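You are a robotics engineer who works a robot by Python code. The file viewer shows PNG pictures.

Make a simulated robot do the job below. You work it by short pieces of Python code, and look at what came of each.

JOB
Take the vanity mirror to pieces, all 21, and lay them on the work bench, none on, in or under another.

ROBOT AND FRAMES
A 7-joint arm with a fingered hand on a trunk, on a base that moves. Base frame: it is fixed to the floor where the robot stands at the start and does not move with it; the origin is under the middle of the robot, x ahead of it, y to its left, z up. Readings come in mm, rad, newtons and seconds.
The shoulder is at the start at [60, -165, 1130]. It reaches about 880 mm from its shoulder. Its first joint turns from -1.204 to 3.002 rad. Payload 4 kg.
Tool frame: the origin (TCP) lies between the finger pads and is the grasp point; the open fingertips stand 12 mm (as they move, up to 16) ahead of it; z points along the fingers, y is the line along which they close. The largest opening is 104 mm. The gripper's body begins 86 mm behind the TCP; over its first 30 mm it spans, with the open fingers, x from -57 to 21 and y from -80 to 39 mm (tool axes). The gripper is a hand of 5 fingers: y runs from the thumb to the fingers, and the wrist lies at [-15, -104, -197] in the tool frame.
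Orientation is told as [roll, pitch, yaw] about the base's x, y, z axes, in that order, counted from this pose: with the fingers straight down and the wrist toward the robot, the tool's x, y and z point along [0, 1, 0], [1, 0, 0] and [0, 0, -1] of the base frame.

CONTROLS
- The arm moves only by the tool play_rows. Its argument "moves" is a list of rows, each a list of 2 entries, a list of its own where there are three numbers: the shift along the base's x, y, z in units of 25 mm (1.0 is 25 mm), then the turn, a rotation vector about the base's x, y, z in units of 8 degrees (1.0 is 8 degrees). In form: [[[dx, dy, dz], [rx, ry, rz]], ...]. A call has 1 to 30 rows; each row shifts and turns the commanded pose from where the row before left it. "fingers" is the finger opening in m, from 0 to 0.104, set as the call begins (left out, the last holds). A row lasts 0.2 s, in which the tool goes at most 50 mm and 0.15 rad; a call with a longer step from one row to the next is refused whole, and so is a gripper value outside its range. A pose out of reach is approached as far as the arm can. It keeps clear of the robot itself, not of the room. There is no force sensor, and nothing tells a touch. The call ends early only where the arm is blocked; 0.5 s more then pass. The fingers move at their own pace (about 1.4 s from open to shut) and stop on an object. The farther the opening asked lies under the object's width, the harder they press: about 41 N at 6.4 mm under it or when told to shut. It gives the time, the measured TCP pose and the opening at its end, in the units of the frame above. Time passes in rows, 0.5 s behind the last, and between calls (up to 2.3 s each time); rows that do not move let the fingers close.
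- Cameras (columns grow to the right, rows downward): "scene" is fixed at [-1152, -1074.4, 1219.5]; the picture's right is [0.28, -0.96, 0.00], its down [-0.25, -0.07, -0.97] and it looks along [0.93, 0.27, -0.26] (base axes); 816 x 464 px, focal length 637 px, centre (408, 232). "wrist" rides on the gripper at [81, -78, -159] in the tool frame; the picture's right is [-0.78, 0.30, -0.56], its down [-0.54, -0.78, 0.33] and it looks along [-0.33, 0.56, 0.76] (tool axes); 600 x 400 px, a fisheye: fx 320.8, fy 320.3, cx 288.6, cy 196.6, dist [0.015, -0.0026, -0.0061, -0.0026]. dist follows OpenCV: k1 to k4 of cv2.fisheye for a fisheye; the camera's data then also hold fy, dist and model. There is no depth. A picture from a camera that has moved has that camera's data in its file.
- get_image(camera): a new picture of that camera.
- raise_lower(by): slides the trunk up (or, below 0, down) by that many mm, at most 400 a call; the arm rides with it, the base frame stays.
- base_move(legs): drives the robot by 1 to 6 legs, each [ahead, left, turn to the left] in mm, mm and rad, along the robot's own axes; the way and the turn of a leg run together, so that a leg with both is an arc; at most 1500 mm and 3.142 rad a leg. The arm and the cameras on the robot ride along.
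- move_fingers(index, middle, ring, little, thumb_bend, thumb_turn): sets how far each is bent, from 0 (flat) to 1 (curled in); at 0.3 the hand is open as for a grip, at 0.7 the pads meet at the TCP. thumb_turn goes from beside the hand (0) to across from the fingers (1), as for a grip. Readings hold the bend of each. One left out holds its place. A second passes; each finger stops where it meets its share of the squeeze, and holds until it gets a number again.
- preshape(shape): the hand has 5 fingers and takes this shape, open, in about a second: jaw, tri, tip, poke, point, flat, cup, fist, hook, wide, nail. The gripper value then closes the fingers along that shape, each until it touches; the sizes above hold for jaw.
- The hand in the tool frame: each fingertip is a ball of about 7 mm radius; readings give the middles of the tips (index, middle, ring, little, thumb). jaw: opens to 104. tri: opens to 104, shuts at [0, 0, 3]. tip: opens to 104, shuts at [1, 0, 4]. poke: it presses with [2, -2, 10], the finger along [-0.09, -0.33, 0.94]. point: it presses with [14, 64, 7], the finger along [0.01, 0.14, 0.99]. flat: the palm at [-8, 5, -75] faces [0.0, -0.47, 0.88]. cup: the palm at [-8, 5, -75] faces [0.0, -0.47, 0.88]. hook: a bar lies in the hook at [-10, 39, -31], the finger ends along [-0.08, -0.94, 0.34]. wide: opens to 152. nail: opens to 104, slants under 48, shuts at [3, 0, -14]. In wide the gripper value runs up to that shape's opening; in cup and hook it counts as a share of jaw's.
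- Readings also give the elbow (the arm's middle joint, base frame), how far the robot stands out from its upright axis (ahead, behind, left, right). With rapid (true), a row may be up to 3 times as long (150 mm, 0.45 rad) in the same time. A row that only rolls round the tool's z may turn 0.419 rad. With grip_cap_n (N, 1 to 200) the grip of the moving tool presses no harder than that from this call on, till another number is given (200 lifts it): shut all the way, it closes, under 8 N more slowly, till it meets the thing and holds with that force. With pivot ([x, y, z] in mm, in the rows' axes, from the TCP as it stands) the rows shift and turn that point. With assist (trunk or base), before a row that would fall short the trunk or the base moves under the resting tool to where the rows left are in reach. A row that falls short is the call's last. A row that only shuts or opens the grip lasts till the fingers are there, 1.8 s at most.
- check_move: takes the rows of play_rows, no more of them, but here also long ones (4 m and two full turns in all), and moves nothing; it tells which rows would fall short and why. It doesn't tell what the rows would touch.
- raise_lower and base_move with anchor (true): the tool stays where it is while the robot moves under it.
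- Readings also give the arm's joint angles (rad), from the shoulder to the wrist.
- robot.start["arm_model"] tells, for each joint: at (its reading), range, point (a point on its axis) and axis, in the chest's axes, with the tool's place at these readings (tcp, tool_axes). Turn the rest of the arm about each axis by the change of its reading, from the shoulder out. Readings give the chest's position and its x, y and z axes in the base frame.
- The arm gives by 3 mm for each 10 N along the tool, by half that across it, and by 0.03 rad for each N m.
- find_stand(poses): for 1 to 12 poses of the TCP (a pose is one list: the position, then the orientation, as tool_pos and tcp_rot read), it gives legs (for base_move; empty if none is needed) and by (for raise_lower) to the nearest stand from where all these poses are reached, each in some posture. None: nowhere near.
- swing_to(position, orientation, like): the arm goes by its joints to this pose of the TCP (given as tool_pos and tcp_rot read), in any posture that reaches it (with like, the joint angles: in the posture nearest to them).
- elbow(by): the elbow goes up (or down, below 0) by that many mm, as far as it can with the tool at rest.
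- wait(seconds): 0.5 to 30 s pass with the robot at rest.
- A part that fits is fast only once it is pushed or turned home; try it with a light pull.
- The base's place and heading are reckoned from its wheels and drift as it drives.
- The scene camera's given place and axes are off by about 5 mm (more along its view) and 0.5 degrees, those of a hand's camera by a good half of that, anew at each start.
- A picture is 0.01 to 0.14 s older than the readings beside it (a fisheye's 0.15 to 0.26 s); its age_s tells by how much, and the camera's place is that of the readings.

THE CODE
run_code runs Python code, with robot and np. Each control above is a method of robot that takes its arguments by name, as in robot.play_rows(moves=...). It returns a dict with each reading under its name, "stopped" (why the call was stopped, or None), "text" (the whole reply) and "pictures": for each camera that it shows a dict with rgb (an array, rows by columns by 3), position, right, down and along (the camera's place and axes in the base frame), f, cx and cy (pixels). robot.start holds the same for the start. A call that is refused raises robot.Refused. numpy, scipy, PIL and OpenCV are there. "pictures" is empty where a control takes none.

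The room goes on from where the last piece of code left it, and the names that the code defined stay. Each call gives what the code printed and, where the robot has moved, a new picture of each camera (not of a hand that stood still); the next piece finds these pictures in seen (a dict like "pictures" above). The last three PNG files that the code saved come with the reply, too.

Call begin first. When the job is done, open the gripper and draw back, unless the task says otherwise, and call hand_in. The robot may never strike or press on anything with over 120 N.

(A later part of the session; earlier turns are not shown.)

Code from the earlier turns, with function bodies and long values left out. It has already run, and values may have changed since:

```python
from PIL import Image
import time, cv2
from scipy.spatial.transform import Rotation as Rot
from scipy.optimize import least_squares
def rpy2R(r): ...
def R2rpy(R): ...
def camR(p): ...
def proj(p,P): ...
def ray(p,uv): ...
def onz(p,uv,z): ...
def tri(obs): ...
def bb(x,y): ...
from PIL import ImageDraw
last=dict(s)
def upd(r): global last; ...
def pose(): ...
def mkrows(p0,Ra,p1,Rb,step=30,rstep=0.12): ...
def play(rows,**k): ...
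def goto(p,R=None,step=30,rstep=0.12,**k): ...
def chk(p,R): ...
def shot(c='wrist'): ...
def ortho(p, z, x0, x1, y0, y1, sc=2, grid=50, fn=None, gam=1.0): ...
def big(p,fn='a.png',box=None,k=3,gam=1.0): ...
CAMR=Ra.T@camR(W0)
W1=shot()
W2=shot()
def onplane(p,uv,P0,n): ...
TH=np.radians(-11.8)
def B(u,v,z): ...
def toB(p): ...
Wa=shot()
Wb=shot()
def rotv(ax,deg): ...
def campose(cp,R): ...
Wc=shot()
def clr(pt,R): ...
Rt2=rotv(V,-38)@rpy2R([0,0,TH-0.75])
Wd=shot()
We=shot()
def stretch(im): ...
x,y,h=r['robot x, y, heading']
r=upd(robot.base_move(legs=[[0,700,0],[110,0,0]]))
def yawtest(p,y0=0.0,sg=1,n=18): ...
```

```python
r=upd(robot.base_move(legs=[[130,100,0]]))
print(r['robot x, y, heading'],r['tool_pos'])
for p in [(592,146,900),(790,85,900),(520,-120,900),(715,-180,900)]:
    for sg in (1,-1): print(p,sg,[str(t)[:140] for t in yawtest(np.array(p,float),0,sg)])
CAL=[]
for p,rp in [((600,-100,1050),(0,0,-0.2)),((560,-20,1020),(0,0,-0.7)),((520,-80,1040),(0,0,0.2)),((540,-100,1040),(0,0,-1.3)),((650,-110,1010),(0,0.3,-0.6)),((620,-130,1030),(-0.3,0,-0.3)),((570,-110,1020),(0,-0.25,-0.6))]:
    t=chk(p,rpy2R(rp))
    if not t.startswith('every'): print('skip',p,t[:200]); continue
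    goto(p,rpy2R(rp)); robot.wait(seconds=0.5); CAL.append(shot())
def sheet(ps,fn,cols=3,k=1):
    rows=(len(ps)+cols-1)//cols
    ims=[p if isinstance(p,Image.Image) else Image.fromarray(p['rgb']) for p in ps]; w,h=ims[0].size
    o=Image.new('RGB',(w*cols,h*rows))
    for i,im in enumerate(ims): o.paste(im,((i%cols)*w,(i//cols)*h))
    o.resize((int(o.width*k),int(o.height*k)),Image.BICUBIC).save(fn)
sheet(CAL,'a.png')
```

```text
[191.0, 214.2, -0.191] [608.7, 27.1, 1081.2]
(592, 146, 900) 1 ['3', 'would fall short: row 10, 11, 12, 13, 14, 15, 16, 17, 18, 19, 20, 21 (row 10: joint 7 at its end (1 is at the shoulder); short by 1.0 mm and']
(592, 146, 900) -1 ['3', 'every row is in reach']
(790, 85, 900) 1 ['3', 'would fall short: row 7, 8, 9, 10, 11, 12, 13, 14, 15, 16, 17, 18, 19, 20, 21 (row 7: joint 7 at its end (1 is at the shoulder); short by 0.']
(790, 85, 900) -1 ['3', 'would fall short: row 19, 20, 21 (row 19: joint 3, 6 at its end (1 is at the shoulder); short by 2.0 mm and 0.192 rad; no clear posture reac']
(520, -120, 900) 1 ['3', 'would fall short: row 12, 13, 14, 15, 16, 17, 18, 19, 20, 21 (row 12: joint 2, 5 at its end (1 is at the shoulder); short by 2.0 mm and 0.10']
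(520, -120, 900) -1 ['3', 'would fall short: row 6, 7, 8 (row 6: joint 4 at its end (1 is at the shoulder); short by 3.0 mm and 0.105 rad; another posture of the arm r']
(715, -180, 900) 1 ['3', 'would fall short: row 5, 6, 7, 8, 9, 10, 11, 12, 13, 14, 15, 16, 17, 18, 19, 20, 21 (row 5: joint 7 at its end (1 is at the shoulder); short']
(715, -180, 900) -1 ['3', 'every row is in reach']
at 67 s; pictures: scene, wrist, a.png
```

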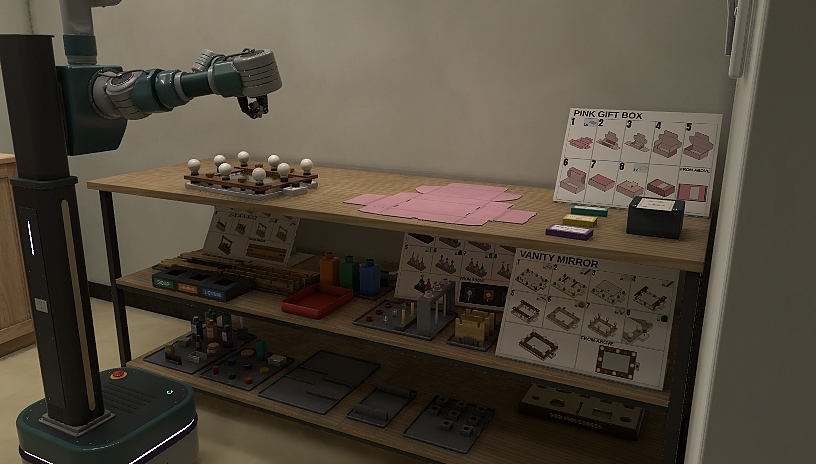

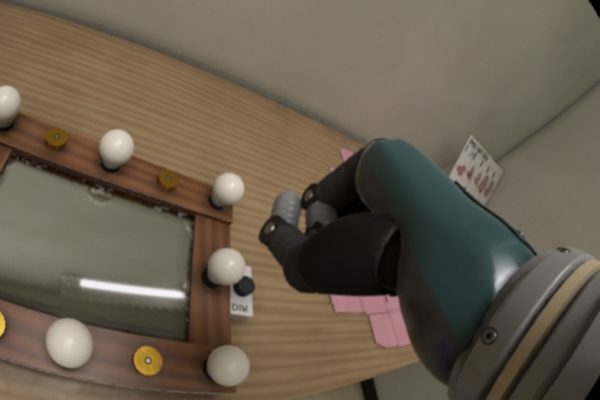

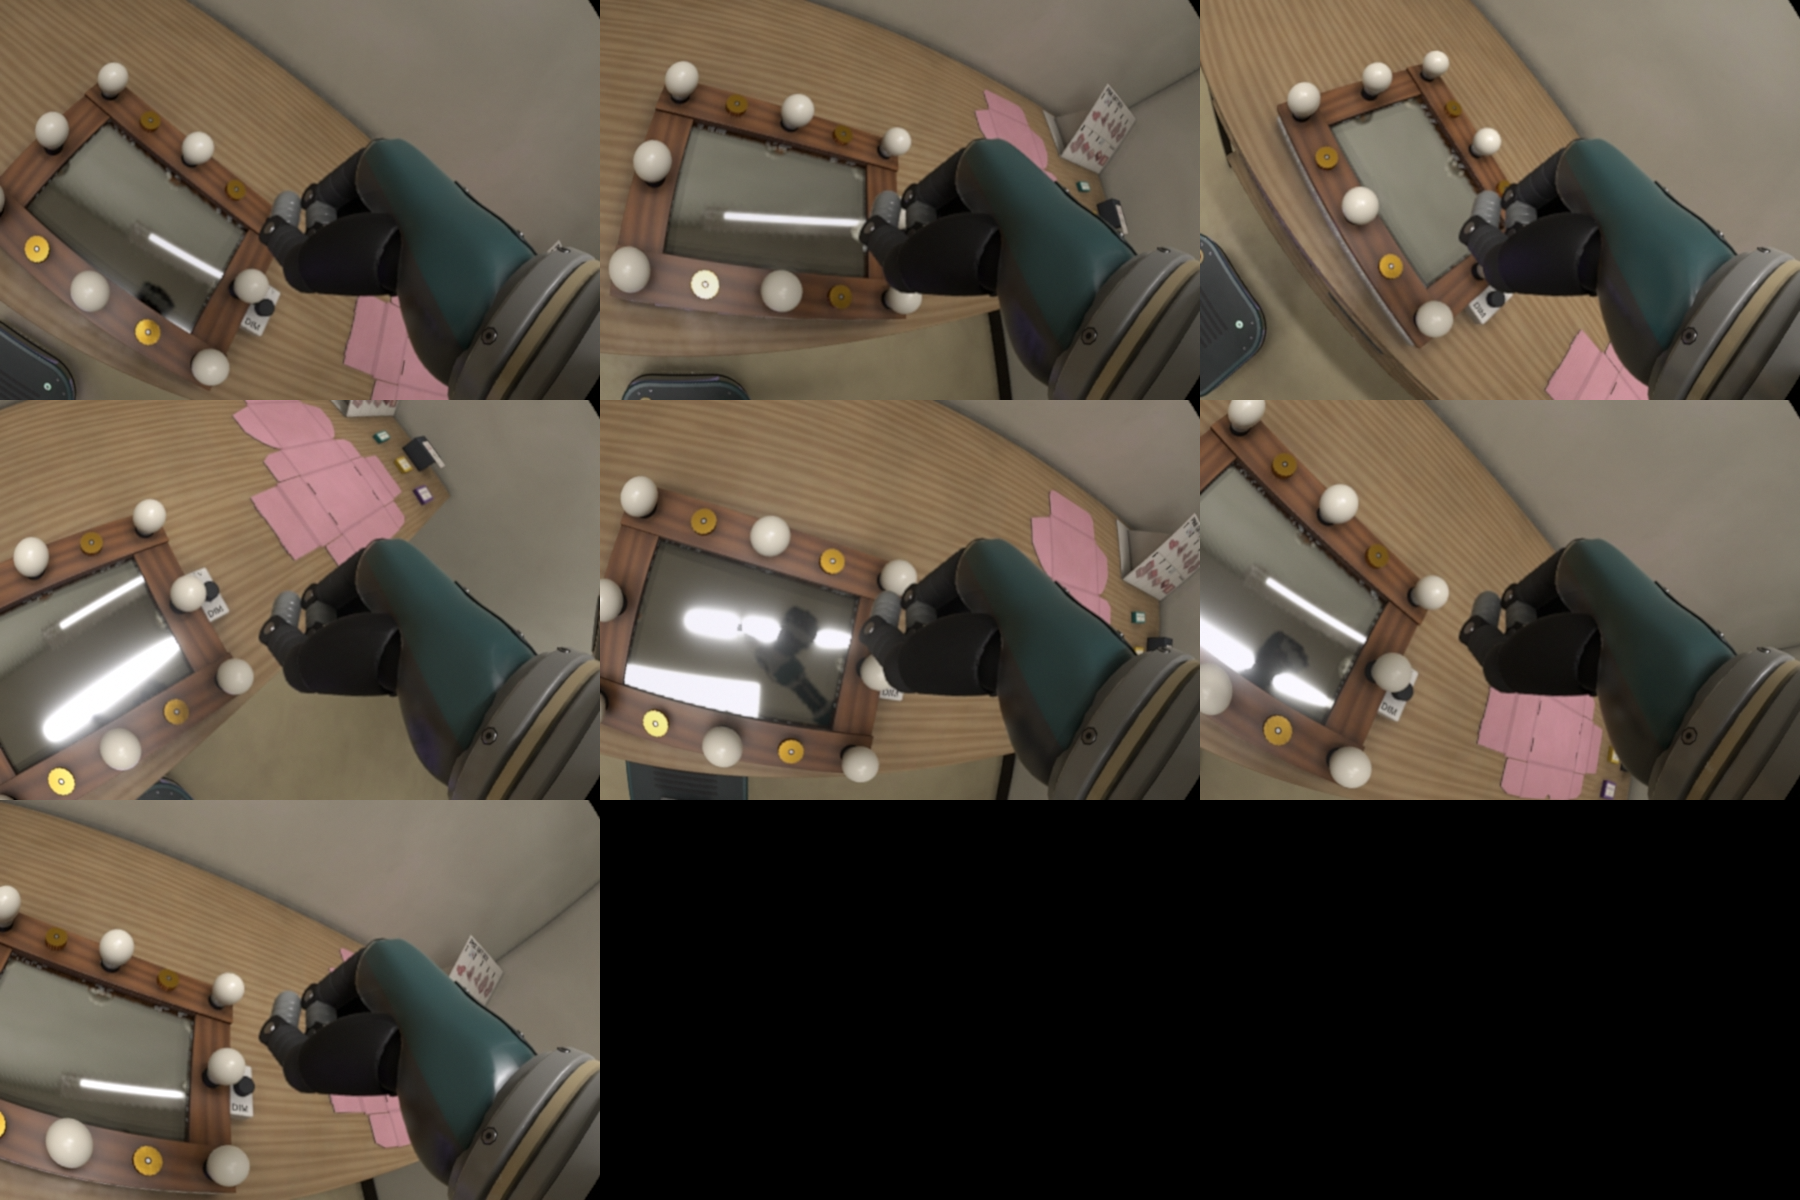

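```python
for p in CAL: print(p['tR'].T@(p['position']-p['tp']), np.degrees(Rot.from_matrix(CAMR.T@p['tR'].T@camR(p)).as_rotvec()))
# bulbs: NL,NM,NR (near row), ML,MR, FL,FM,FR ; nuts nNL,nNR,nFL,nFR
man=[dict(NM=(90,291),NR=(210,367),ML=(52,131),MR=(251,286),FL=(113,78),FM=(198,148),nNL=(37,248),nNR=(148,332),nFL=(151,120),nFR=(236,189)),
dict(NL=(29,269),NM=(181,291),ML=(52,161),FL=(82,79),FM=(197,110),FR=(296,142),nNL=(105,284),nNR=(241,297),nFL=(137,104),nFR=(243,135)),
dict(NL=(103,99),NM=(160,205),NR=(234,319),ML=(177,77),FL=(236,64),FM=(287,142),nNL=(127,157),nNR=(191,266),nFL=(254,108)),
dict(NM=(120,349),NR=(234,277),MR=(188,193),FM=(31,155),FR=(149,116),nNL=(61,381),nNR=(176,312),nFR=(91,142)),
dict(NM=(122,346),NR=(260,364),FL=(39,96),FM=(170,136),nNL=(55,323),nNR=(191,351),nFL=(104,121),nFR=(233,161)),
dict(NR=(150,367),MR=(191,271),FM=(139,103),FR=(232,192),nNR=(78,330),nFL=(85,64),nFR=(178,155)),
dict(NM=(69,342),NR=(228,366),MR=(226,266),FM=(117,147),FR=(228,189),nNR=(148,360),nFL=(56,137),nFR=(168,179))]
from scipy.ndimage import map_coordinates, gaussian_filter
def fitball(p,uv,rad_ang,ch=2):
    img=gaussian_filter(p['rgb'][...,ch].astype(float),0.7)
    d=ray(p,uv); a0=rad_ang
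    for it in range(3):
        e1=np.cross(d,[0,0,1.]) if abs(d[2])<0.99 else np.cross(d,[1.,0,0]); e1/=np.linalg.norm(e1); e2=np.cross(d,e1)
        E=[]
        aa=np.linspace(0.72,1.3,60)*a0
        for ph in np.linspace(0,2*np.pi,60,endpoint=False):
            D=np.outer(np.cos(aa),d)+np.outer(np.sin(aa),np.cos(ph)*e1+np.sin(ph)*e2)
            q=proj(p,p['position']+D*100)
            if q.min()<1 or q[:,0].max()>598 or q[:,1].max()>398: continue
            g=np.gradient(map_coordinates(img,[q[:,1],q[:,0]],order=3,prefilter=False)); i=np.argmin(g)
            if 1<i<58: E.append(D[i])
        E=np.array(E)
        f=lambda x:(np.arccos(E@((d+x[0]*e1+x[1]*e2)/np.linalg.norm(d+x[0]*e1+x[1]*e2)))-x[2])*320
        o=least_squares(f,[0,0,a0],loss='cauchy',f_scale=0.3)
        d=d+o.x[0]*e1+o.x[1]*e2; d/=np.linalg.norm(d); a0=o.x[2]
    return proj(p,p['position']+d*100)[0],a0,np.median(abs(o.fun))
def fitdot(p,uv,r=3):
    img=gaussian_filter(p['rgb'][...,2].astype(float),0.8)
    u,v=np.round(uv).astype(int); w=img[v-r:v+r+1,u-r:u+r+1]; j,i=np.unravel_index(w.argmax(),w.shape); u+=i-r; v+=j-r
    w=img[v-2:v+3,u-2:u+3]; w=np.clip(w-(w.max()+w.min())/2,0,None); yy,xx=np.mgrid[-2:3,-2:3]
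    return np.array([u+(w*xx).sum()/w.sum(),v+(w*yy).sum()/w.sum()])
names=sorted({k for m in man for k in m})
X0={k:tri([(CAL[i],m[k]) for i,m in enumerate(man) if k in m])[0] for k in names}
obs=[]
for i,m in enumerate(man):
    for k,uv in m.items():
        if k[0]=='n': obs.append((i,k,fitdot(CAL[i],uv),None))
        else:
            dist=np.linalg.norm(X0[k]-CAL[i]['position'])
            c,a,e=fitball(CAL[i],uv,np.arcsin(17.5/dist)); obs.append((i,k,c,a))
print(np.array([np.sin(a)*np.linalg.norm(X0[k]-CAL[i]['position']) for i,k,c,a in obs if a]))
def fixcam(p,x):
    q=dict(p); Rc=camR(p); q['position']=p['position']+Rc@x[:3]; Rn=Rc@Rot.from_rotvec(x[3:6]).as_matrix()
    q['right'],q['down'],q['along']=Rn.T; return q
def res(x):
    out=[];cs=[fixcam(fixcam(p,x[:6]),x[6+3*len(names)+6*i:][:6]) for i,p in enumerate(CAL)]
    for i,k,c,a in obs:
        j=names.index(k); out+=list((proj(cs[i],x[6+3*j:9+3*j])[0]-c)/0.4)
    out+=list(x[:3]/3)+list(x[3:6]/0.006)
    y=x[6+3*len(names):].reshape(-1,6); out+=list((y/np.array([.6,.6,.6,.002,.002,.002])).ravel())
    return np.array(out)
x0=np.r_[np.zeros(6),np.concatenate([X0[k] for k in names]),np.zeros(6*len(CAL))]
o=least_squares(res,x0,loss='soft_l1',x_scale='jac')
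CX=o.x[:6].copy(); print('cam corr',CX[:3],np.degrees(CX[3:]),'rms px',np.sqrt(np.mean(o.fun[:2*len(obs)]**2))*.4)
cov=np.linalg.inv(o.jac.T@o.jac); print('sd',np.sqrt(np.diag(cov))[:9])
P={k:o.x[6+3*j:9+3*j].copy() for j,k in enumerate(names)}
for k in names: print(k,P[k],X0[k])
print(o.x[6+3*len(names):].reshape(-1,6)*[1,1,1,1000,1000,1000])
```

```text
[  83.2   -78.59 -160.66] [ 0.06 -0.04  0.12]
[  82.88  -78.36 -158.61] [-0.17 -0.24 -0.25]
[  82.83  -78.05 -160.08] [-0.09 -0.17  0.11]
[  82.46  -78.52 -159.5 ] [-0.09 -0.07 -0.12]
[  82.08  -79.68 -159.09] [ 0.03 -0.03  0.23]
[  81.57  -76.82 -159.41] [-0.1  -0.25  0.01]
[  82.57  -78.61 -159.34] [-0.08 -0.09  0.01]
[19.47 19.83 19.86 20.34 19.43 19.59 19.76 19.83 19.91 19.43 19.66 18.63 19.88 19.6  19.84 19.79 17.44 19.12 19.65 19.81 20.26 19.81 19.91 19.72 19.93 19.74
 19.77 19.88 20.53 19.69 19.9  19.68 20.04 20.39 19.61 19.31]
cam corr [ 0.97 -0.62 -1.24] [ 0.03 -0.28  0.  ] rms px 0.15204567899651206
sd [1.44 1.43 1.87 0.   0.   0.   2.17 1.77 2.74]
FL [803.74  85.6  875.3 ] [801.05  82.35 875.48]
FM [761.65 -54.54 873.71] [759.9  -56.33 874.22]
FR [ 717.62 -193.12  876.58] [ 718.92 -198.21  869.59]
ML [703.04 116.65 873.1 ] [701.76 114.07 873.55]
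MR [ 617.41 -164.85  871.46] [ 617.57 -166.71  868.86]
NL [601.41 147.93 872.74] [600.4  145.76 874.34]
NM [558.04   7.66 874.09] [557.84   6.4  875.82]
NR [ 515.29 -133.08  872.87] [ 515.16 -132.47  875.67]
nFL [783.6   15.78 853.31] [780.72  13.21 854.95]
nFR [ 741.02 -125.19  852.2 ] [ 739.1  -126.63  852.04]
nNL [579.52  77.72 854.53] [579.31  75.16 857.39]
nNR [536.76 -62.76 853.92] [536.56 -63.41 856.25]
[[-0.06  0.38 -0.01 -0.32 -0.49 -1.01]
 [ 0.32 -0.11 -0.25  0.36  0.25  1.69]
 [-0.01  0.04  0.19 -1.98  0.    0.75]
 [-0.19  0.17  0.1  -0.48 -0.37 -0.49]
 [-0.3  -0.65  0.31  3.71 -0.52  0.49]
 [ 0.03  0.24 -0.43 -0.79 -0.01 -0.68]
 [ 0.27 -0.24 -0.01  0.96  0.73 -0.47]]
at 67 s; pictures: none, as the robot has not moved
```

```python
CAMT=np.mean([p['tR'].T@(p['position']-p['tp']) for p in CAL+[W1,W2,Wa,Wb,Wc,Wd,We]],0)
CAMR=Rot.from_matrix([p['tR'].T@camR(p) for p in CAL+[W1,W2,Wa,Wb,Wc,Wd,We]]).mean().as_matrix()
print(CAMT)
def corr(p):
    q=dict(p); q['position']=(p['position']+p['tp']+p['tR']@CAMT)/2
    Rn=Rot.from_matrix([camR(p),p['tR']@CAMR]).mean().as_matrix(); q['right'],q['down'],q['along']=Rn.T
    return fixcam(q,CX)
def look():
    upd(robot.wait(seconds=0.5)); return corr(shot())
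CALc=[fixcam(fixcam(p,CX),o.x[6+3*len(names)+6*i:][:6]) for i,p in enumerate(CAL)]
MA=np.radians(-17.05); MC=np.array([659.7,-23.7,0])
def M(a,b,z): return MC+np.array([a*np.cos(MA)-b*np.sin(MA),a*np.sin(MA)+b*np.cos(MA),z])
def toM(p):
    d=np.asarray(p)-MC; return np.array([d[0]*np.cos(MA)+d[1]*np.sin(MA),-d[0]*np.sin(MA)+d[1]*np.cos(MA),d[2]])
for k in names: print(k,toM(P[k]))
def orthoF(p,z,x0,x1,y0,y1,sc=2,grid=50,fn=None,gam=0.8,F=None):
    F=F or M
    xs=np.arange(x1,x0,-1/sc); ys=np.arange(y1,y0,-1/sc)
    X,Y=np.meshgrid(xs,ys,indexing='ij'); O=F(0,0,z); ex=F(1,0,z)-O; ey=F(0,1,z)-O
    uv=proj(p,O+np.outer(X.ravel(),ex)+np.outer(Y.ravel(),ey)).astype('float32').reshape(X.shape+(2,))
    im=cv2.remap(p['rgb'],uv[...,0],uv[...,1],cv2.INTER_CUBIC)
    im=Image.fromarray((np.clip(im/255.,0,1)**gam*255).astype('uint8')); d=ImageDraw.Draw(im,'RGBA')
    if grid:
        for x in np.arange(np.ceil(x0/grid)*grid,x1,grid):
            d.line([(0,(x1-x)*sc),(im.width,(x1-x)*sc)],fill=(0,255,255,60)); d.text((2,(x1-x)*sc),str(int(x)),fill='yellow')
        for y in np.arange(np.ceil(y0/grid)*grid,y1,grid):
            d.line([((y1-y)*sc,0),((y1-y)*sc,im.height)],fill=(0,255,255,60)); d.text(((y1-y)*sc,2),str(int(y)),fill='yellow')
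    if fn: im.save(fn)
    return im
sheet([orthoF(CALc[i],843,-150,150,-240,190,2,20) for i in (0,1,4,6)],'a.png',2)
X,e=tri([(CALc[0],(266,307)),(CALc[2],(297,299)),(CALc[3],(211,190)),(CALc[5],(204,293)),(CALc[6],(245,286))]); print('knob',toM(X),e)
```

```text
[  82.24  -78.71 -159.93]
FL [105.66 146.73 875.3 ]
FM [106.51   0.41 873.71]
FR [ 105.05 -144.99  876.58]
ML [  0.28 146.89 873.1 ]
MR [   0.96 -147.35  871.46]
NL [-106.05  146.99  872.74]
NM [-106.38    0.17  874.09]
NR [-105.99 -146.92  872.87]
nFL [106.88  74.07 853.31]
nFR [107.5  -73.19 852.2 ]
nNL [-106.39   73.46  854.53]
nNR [-106.09  -73.39  853.92]
knob [  -0.58 -194.82  833.61] [array([-0.3,  0.9]), array([-0. , -0.1]), array([-0.3,  0.4]), array([ 0.1, -1.2]), array([ 0.9, -0.1])]
at 67 s; pictures: a.png
```

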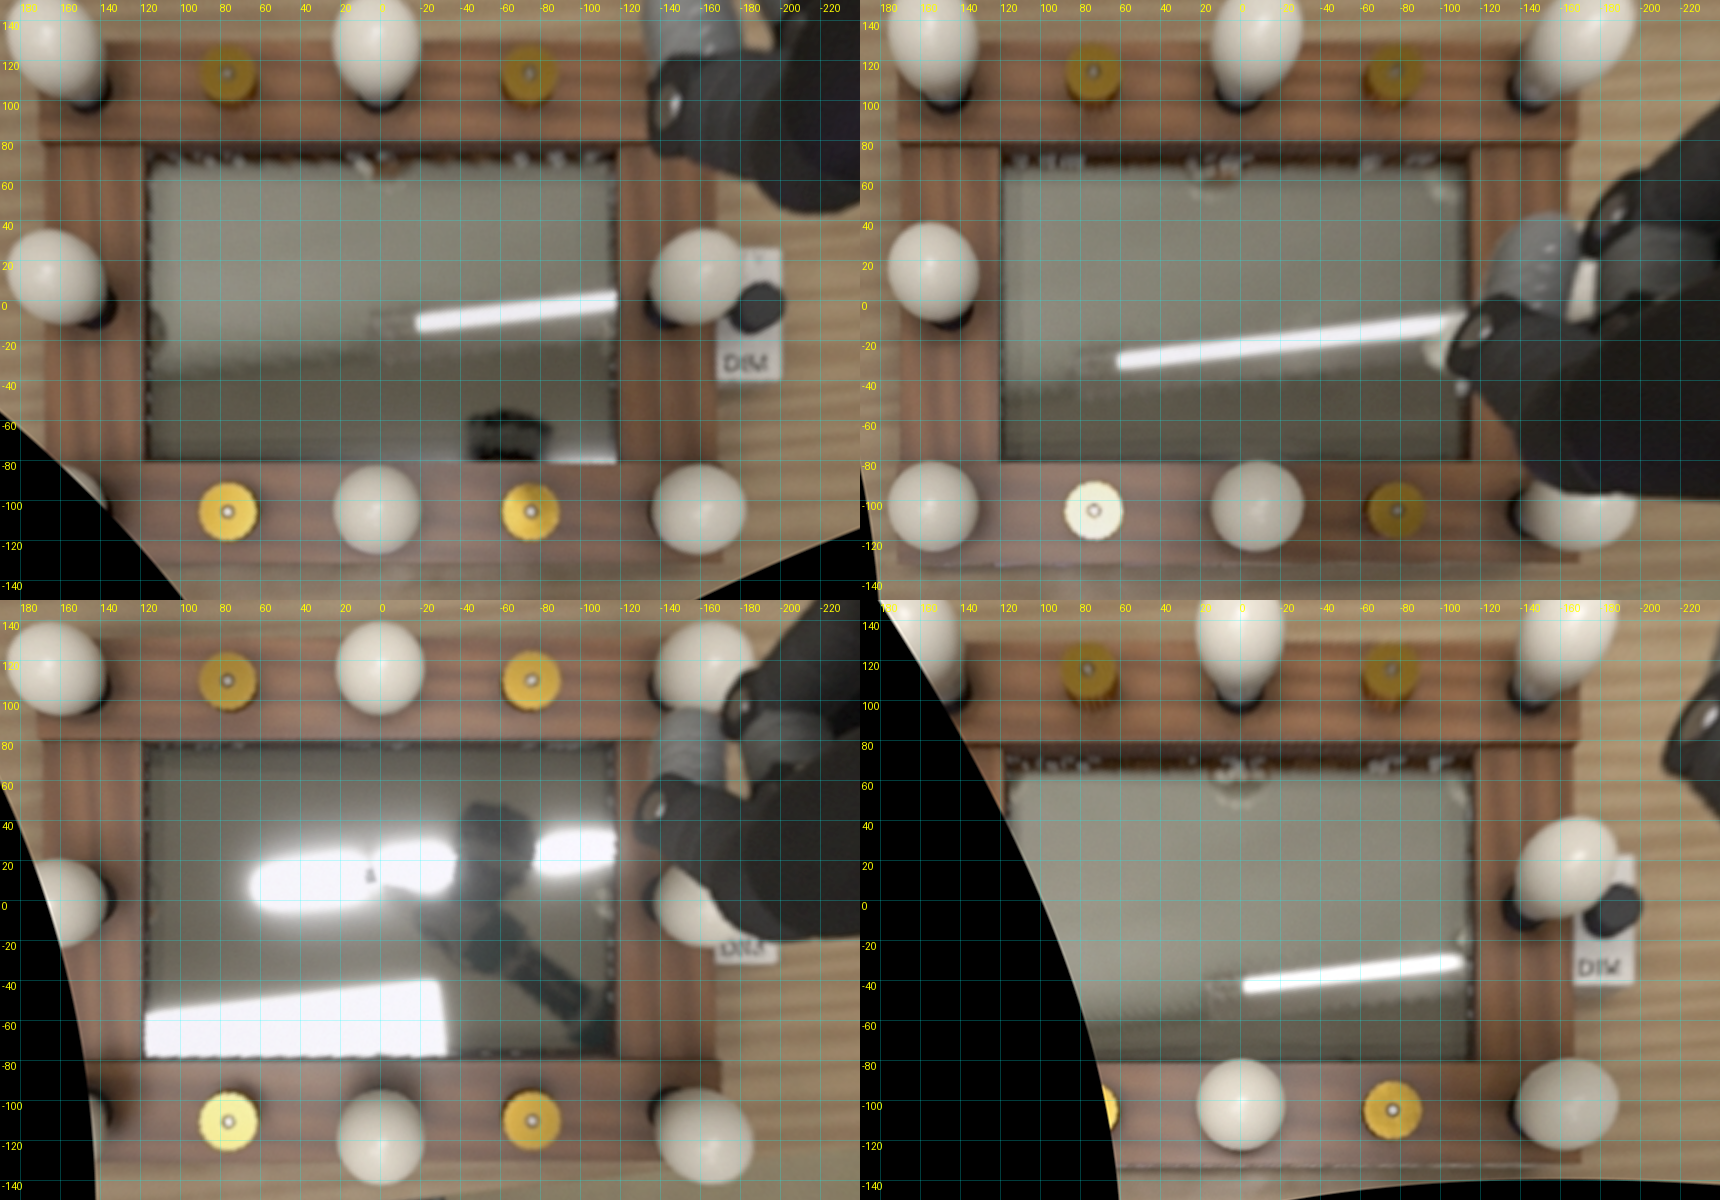

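```python
goto(M(-30,-40,1020),rpy2R([0,0,MA-0.3]))
def grip(w,cap=None,n=1):
    k={} if cap is None else {'grip_cap_n':cap}
    return play([[[0,0,0],[0,0,0]]]*n,fingers=w/1000,**k)
ims=[]
for sh in ['tip','tri','nail']:
    upd(robot.preshape(shape=sh))
    for w in (60,40,26,10):
        r=grip(w); r=upd(robot.wait(seconds=0.5)); print(sh,w,r['opening'],r['bend'],r['fingertips'])
        if w in(40,10):
            p=corr(shot()); im=big(p,None,(200,120,400,320),3,0.7); d=ImageDraw.Draw(im)
            for f in r['fingertips']:
                q=(proj(p,p['tp']+p['tR']@np.array(f))[0]+.5-[200,120])*3; rr=7/np.linalg.norm(np.array(f)-CAMT)*320*3; d.ellipse([q[0]-rr,q[1]-rr,q[0]+rr,q[1]+rr],outline='red')
            ims.append(im)
sheet(ims,'a.png',3)
```

```text
off by [-1.19  2.15  2.6 ] 0.005
tip 60 59.3 [0.47, 0.93, 0.95, 0.96, 0.47, 1.0] [[-0.1, 36.2, 4.3], [-9.1, -3.9, -47.5], [-24.8, -7.3, -54.4], [-35.6, -7.9, -62.0], [-0.8, -38.2, 2.4]]
tip 40 39.1 [0.54, 0.93, 0.95, 0.96, 0.55, 1.0] [[-0.1, 27.4, 3.5], [-9.0, -4.2, -47.0], [-24.8, -7.3, -54.4], [-36.3, -7.6, -60.9], [-0.2, -28.2, 3.5]]
tip 26 23.9 [0.6, 0.93, 0.95, 0.96, 0.6, 1.0] [[-0.3, 19.1, 4.4], [-9.0, -4.2, -47.0], [-24.8, -7.3, -54.4], [-35.5, -7.5, -62.9], [-0.2, -20.0, 3.8]]
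tip 10 10.4 [0.65, 0.93, 0.95, 0.96, 0.65, 1.0] [[1.2, 11.6, 2.9], [-8.7, -3.6, -47.0], [-24.8, -7.3, -54.4], [-35.5, -7.5, -62.9], [0.4, -12.5, 1.7]]
tri 60 60.0 [0.47, 0.47, 0.95, 0.96, 0.47, 1.0] [[8.7, 37.2, 4.4], [-10.0, 37.4, 3.9], [-24.8, -7.3, -54.4], [-35.1, -7.9, -62.8], [0.2, -38.1, 3.4]]
tri 40 39.8 [0.55, 0.55, 0.95, 0.96, 0.55, 1.0] [[8.7, 27.0, 4.7], [-9.3, 27.1, 3.2], [-24.8, -7.3, -54.4], [-36.3, -7.6, -61.0], [-0.2, -28.2, 3.1]]
tri 26 26.4 [0.6, 0.6, 0.95, 0.96, 0.6, 1.0] [[8.8, 19.8, 4.2], [-9.0, 19.8, 4.3], [-24.8, -7.3, -54.4], [-36.4, -7.9, -60.5], [-0.3, -21.1, 2.9]]
tri 10 8.4 [0.66, 0.66, 0.95, 0.96, 0.67, 1.0] [[8.3, 10.9, 4.2], [-9.2, 12.6, 3.7], [-24.8, -7.3, -54.4], [-36.4, -7.0, -61.2], [0.2, -13.1, 3.1]]
nail 60 59.7 [0.5, 0.93, 0.95, 0.96, 0.38, 1.0] [[0.0, 37.4, -4.8], [-9.2, -3.8, -47.1], [-24.8, -7.3, -54.4], [-36.4, -7.0, -61.2], [0.0, -37.9, -6.2]]
nail 40 40.8 [0.65, 0.93, 0.95, 0.96, 0.43, 1.0] [[1.4, 27.4, -14.4], [-9.6, -3.5, -46.6], [-24.9, -6.5, -55.7], [-35.9, -7.7, -60.7], [0.4, -28.2, -15.0]]
nail 26 25.9 [0.71, 0.93, 0.95, 0.96, 0.5, 1.0] [[2.1, 19.5, -13.9], [-9.6, -3.5, -46.6], [-25.1, -7.6, -55.9], [-35.3, -7.7, -62.1], [2.5, -21.5, -13.2]]
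nail 10 9.9 [0.74, 0.93, 0.95, 0.96, 0.5, 1.0] [[3.2, 11.7, -13.7], [-8.7, -3.1, -47.9], [-25.1, -7.6, -55.9], [-35.3, -7.7, -62.1], [2.5, -13.7, -15.3]]
at 94 s; pictures: scene, wrist, a.png
```

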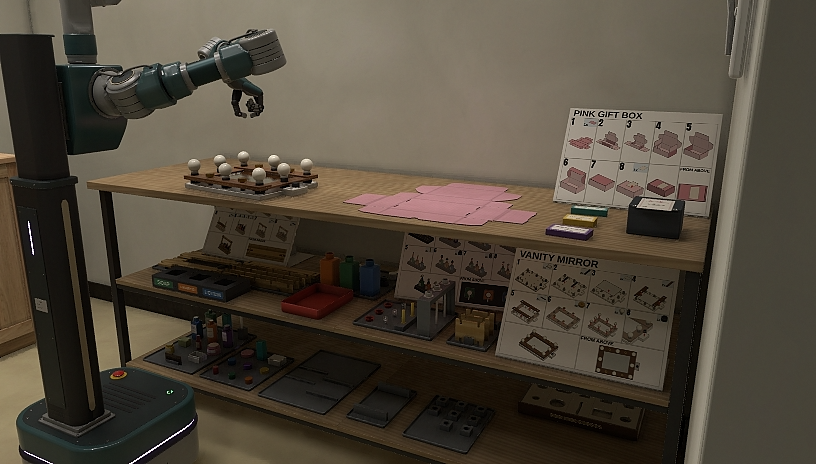

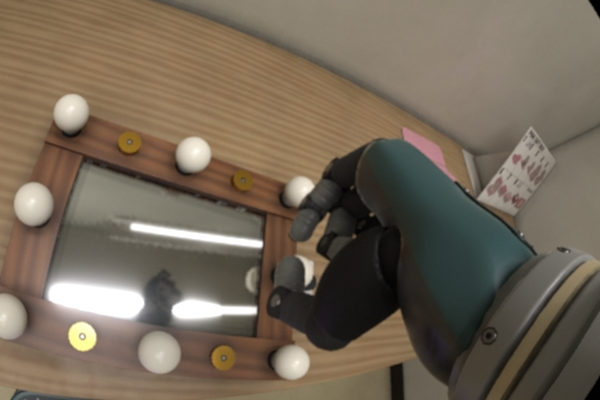

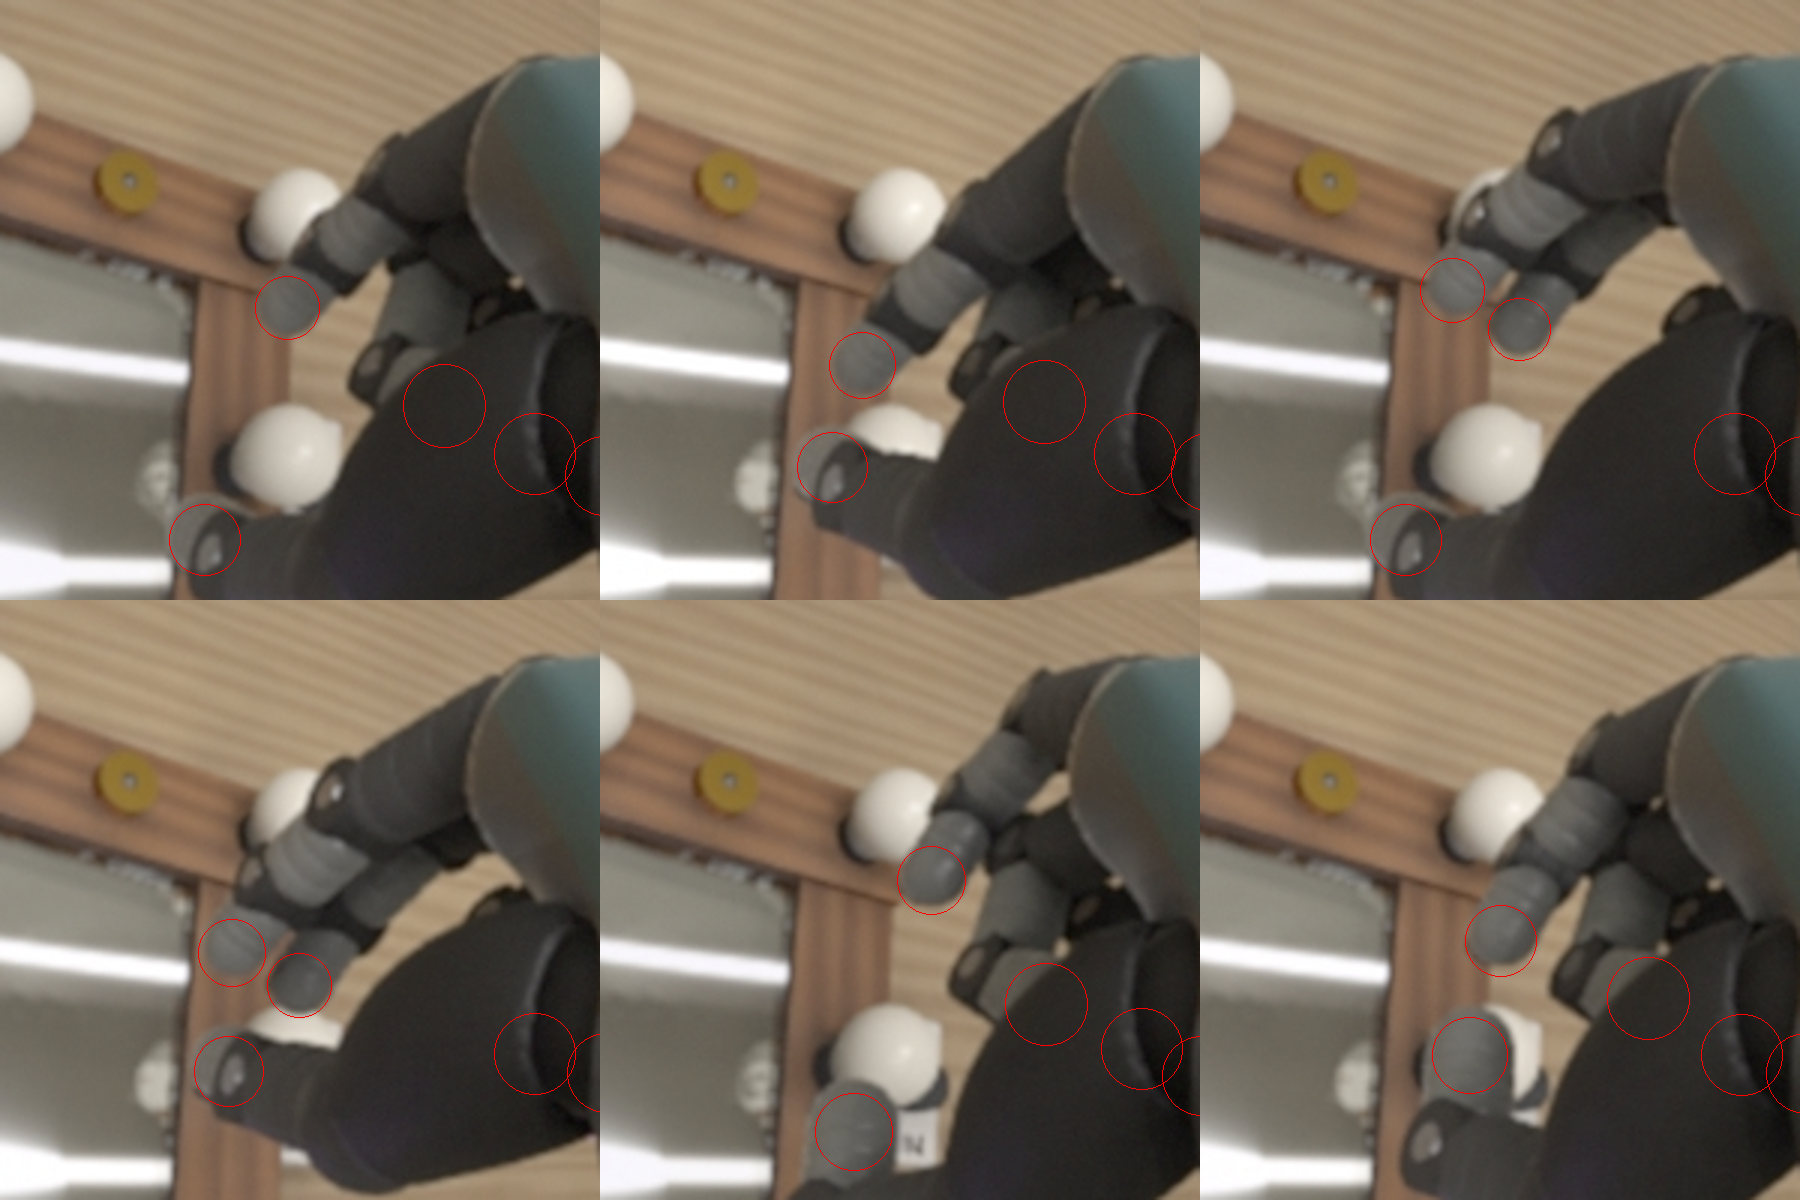

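```python
upd(robot.preshape(shape='tip')); grip(40)
SV=[]
for p,rp in [(B(700,330,1050),(0,0,0.0)),(B(760,200,1060),(0,0,0.1)),(B(720,-100,1050),(0,0,-0.9)),(B(620,-170,950),(0,0,-0.9))]:
    t=chk(p,rpy2R(rp))
    if not t.startswith('every'): print('skip',p,t[:200]); continue
    goto(p,rpy2R(rp)); SV.append(look())
sheet(SV,'a.png',2,1.4)
sheet([orthoF(p,800,420,1150,-450,700,0.75,100,F=B) for p in SV],'b.png',2)
```

```text
at 107 s; pictures: scene, wrist, a.png, b.png
```

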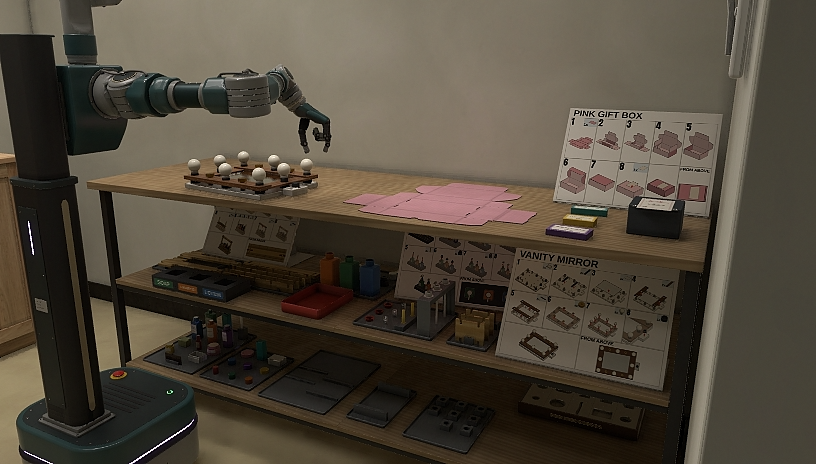

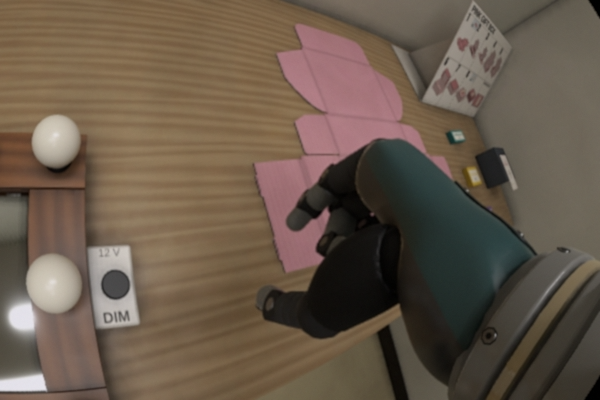

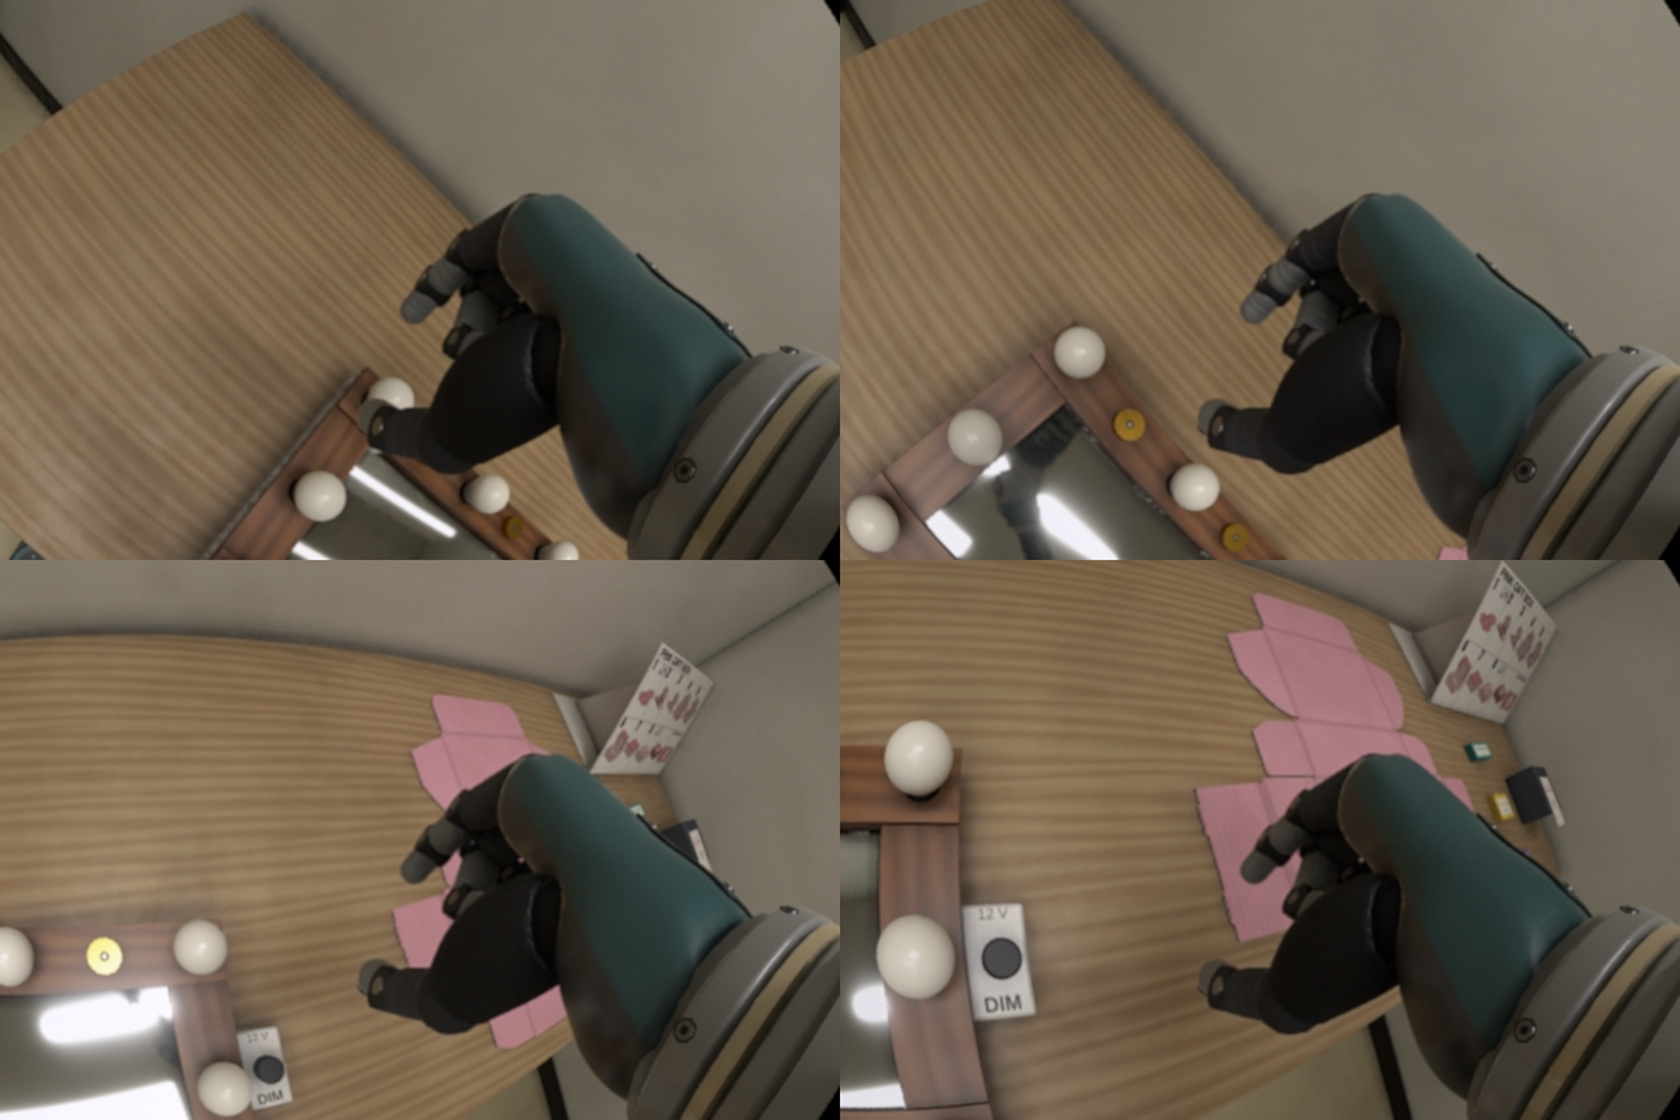

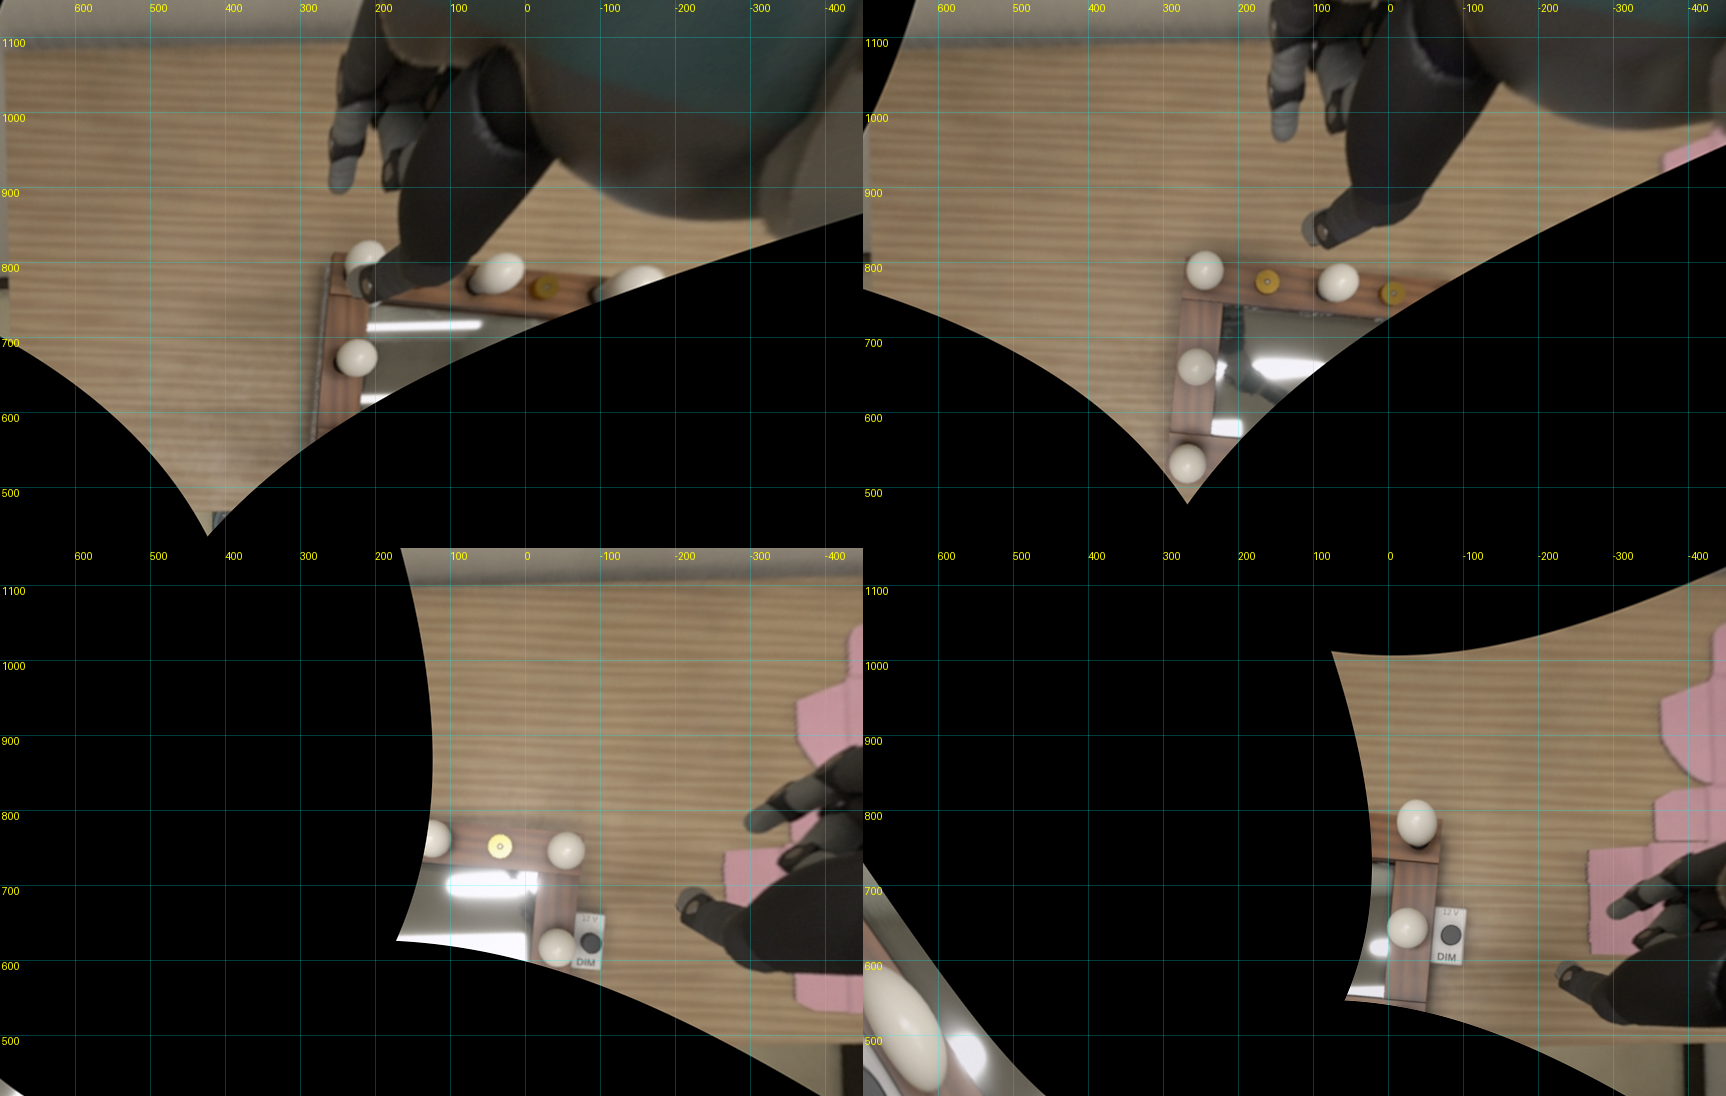

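```python
def cropM(p,a,b,z,h=30,sc=8,grid=10,gam=0.7): return orthoF(p,z,a-h,a+h,b-h,b+h,sc,grid,gam=gam)
vs=[SV[3],SV[2],CALc[0],CALc[6]]
sheet([cropM(p,0,-195,z,45,4.5) for z in (834,818) for p in vs],'a.png',4)
```

```text
at 107 s; pictures: a.png
```

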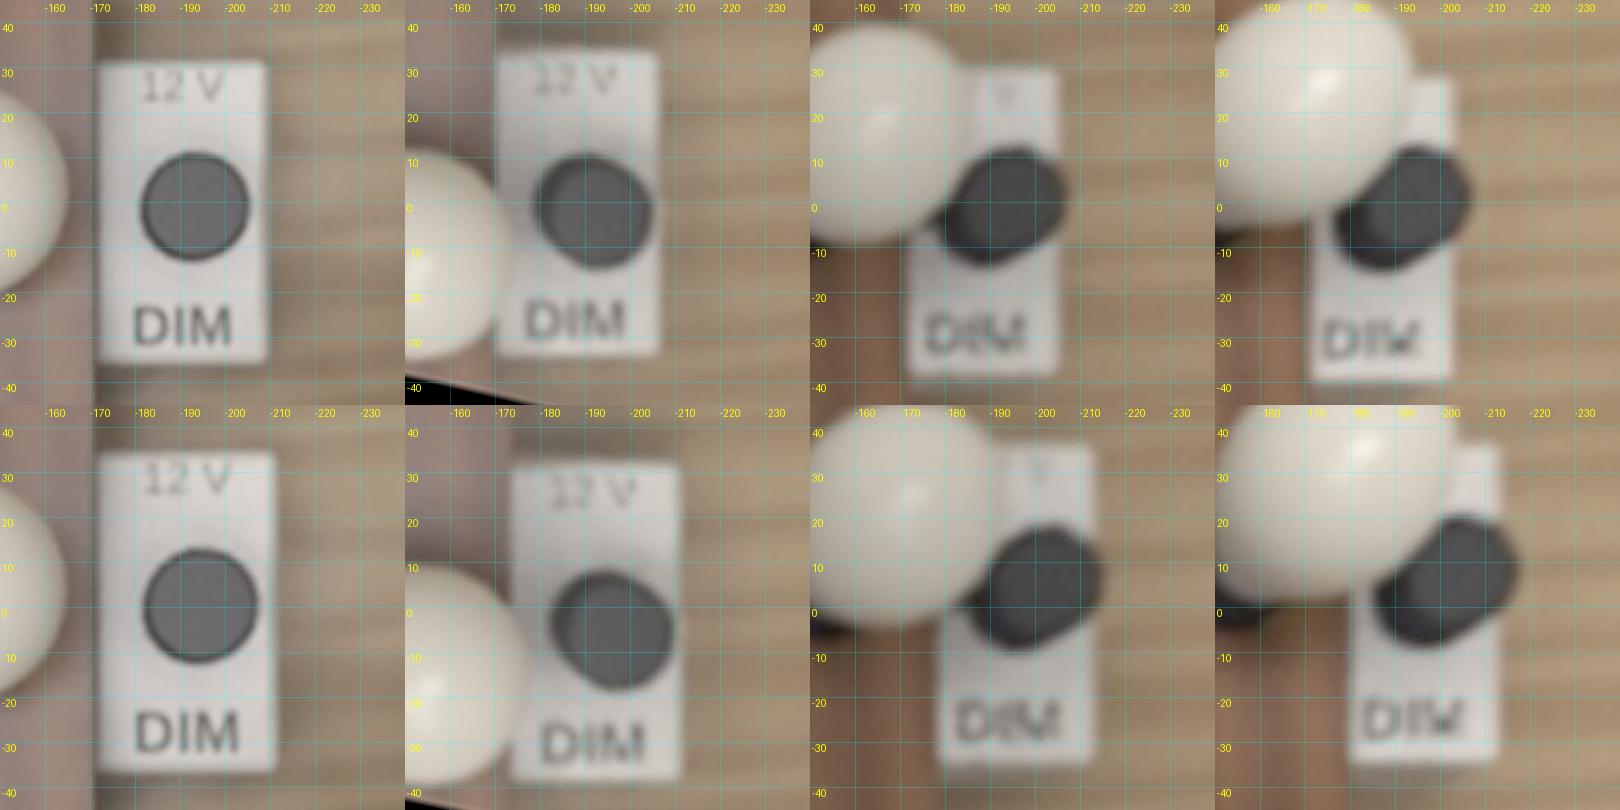

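```python
CMD=list(pose())
def go(p=None,R=None,step=30,rstep=0.12,quiet=False,**k):
    p0,Ra=CMD
    if R is None: R=Ra
    if p is None: p=p0
    p=np.asarray(p,float)
    r=play(mkrows(p0,Ra,p,R,step,rstep),**k)
    CMD[0]=p.copy();CMD[1]=R.copy()
    e,er=err()
    if r.get('stopped') or np.linalg.norm(e)>4 or np.linalg.norm(er)>0.035:
        if not quiet: print('off by',e,np.degrees(er))
    return r
def err():
    p1,Rb=pose(); return p1-CMD[0],Rot.from_matrix(Rb@CMD[1].T).as_rotvec()
def Rm(yaw_deg): return rpy2R([0,0,MA+np.radians(yaw_deg)])
E=[]
for i in range(10):
    go(M(0,-193.5,930+10*(i%2)),Rm([0,-40,0,-80,0,20,0,-60,-30,0][i]))
    e,er=err(); robot.wait(seconds=0.5); upd(robot.get_image(camera='scene')); e2,er2=err(); print(e,np.degrees(er),'|',e2,np.degrees(er2),last['trunk travel left (down, up)'])
```

```text
[-1.96 -0.4  -3.2 ] [-0.2  -0.06 -0.25] | [-1.96 -0.4  -3.2 ] [-0.2  -0.06 -0.25] [-614.0, 296.0]
[-0.26  2.4  -0.8 ] [ 0.15 -0.24 -0.59] | [-0.26  2.4  -0.8 ] [ 0.15 -0.24 -0.59] [-614.0, 296.0]
[ 0.24  1.2  -0.4 ] [-0.06 -0.4  -0.25] | [ 0.24  1.2  -0.4 ] [-0.06 -0.4  -0.25] [-620.0, 290.0]
[ 0.34  1.7  -1.8 ] [-0.17  0.02 -0.47] | [ 0.34  1.7  -1.8 ] [-0.17  0.02 -0.47] [-620.0, 290.0]
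[-0.76  2.3  -0.1 ] [ 0.09  0.09 -0.14] | [-0.76  2.3  -0.1 ] [ 0.09  0.09 -0.14] [-620.0, 290.0]
[ 0.94  1.9  -0.3 ] [ 0.05  0.06 -0.14] | [ 0.94  1.9  -0.3 ] [ 0.05  0.06 -0.14] [-620.0, 290.0]
[ 1.14  1.4  -1.7 ] [-0.03 -0.11 -0.37] | [ 1.14  1.4  -1.7 ] [-0.03 -0.11 -0.37] [-620.0, 290.0]
[ 0.84  0.9  -1.2 ] [-0.06 -0.25 -0.36] | [ 0.84  0.9  -1.2 ] [-0.06 -0.25 -0.36] [-620.0, 290.0]
off by [ 1.44  3.2  -2.1 ] [-0.12  0.05 -0.16]
[ 1.44  3.2  -2.1 ] [-0.12  0.05 -0.16] | [ 1.44  3.2  -2.1 ] [-0.12  0.05 -0.16] [-620.0, 290.0]
[ 0.04  1.5  -2.6 ] [-0.08  0.14 -0.08] | [ 0.04  1.5  -2.6 ] [-0.08  0.14 -0.08] [-620.0, 290.0]
at 129 s; pictures: scene, wrist
```

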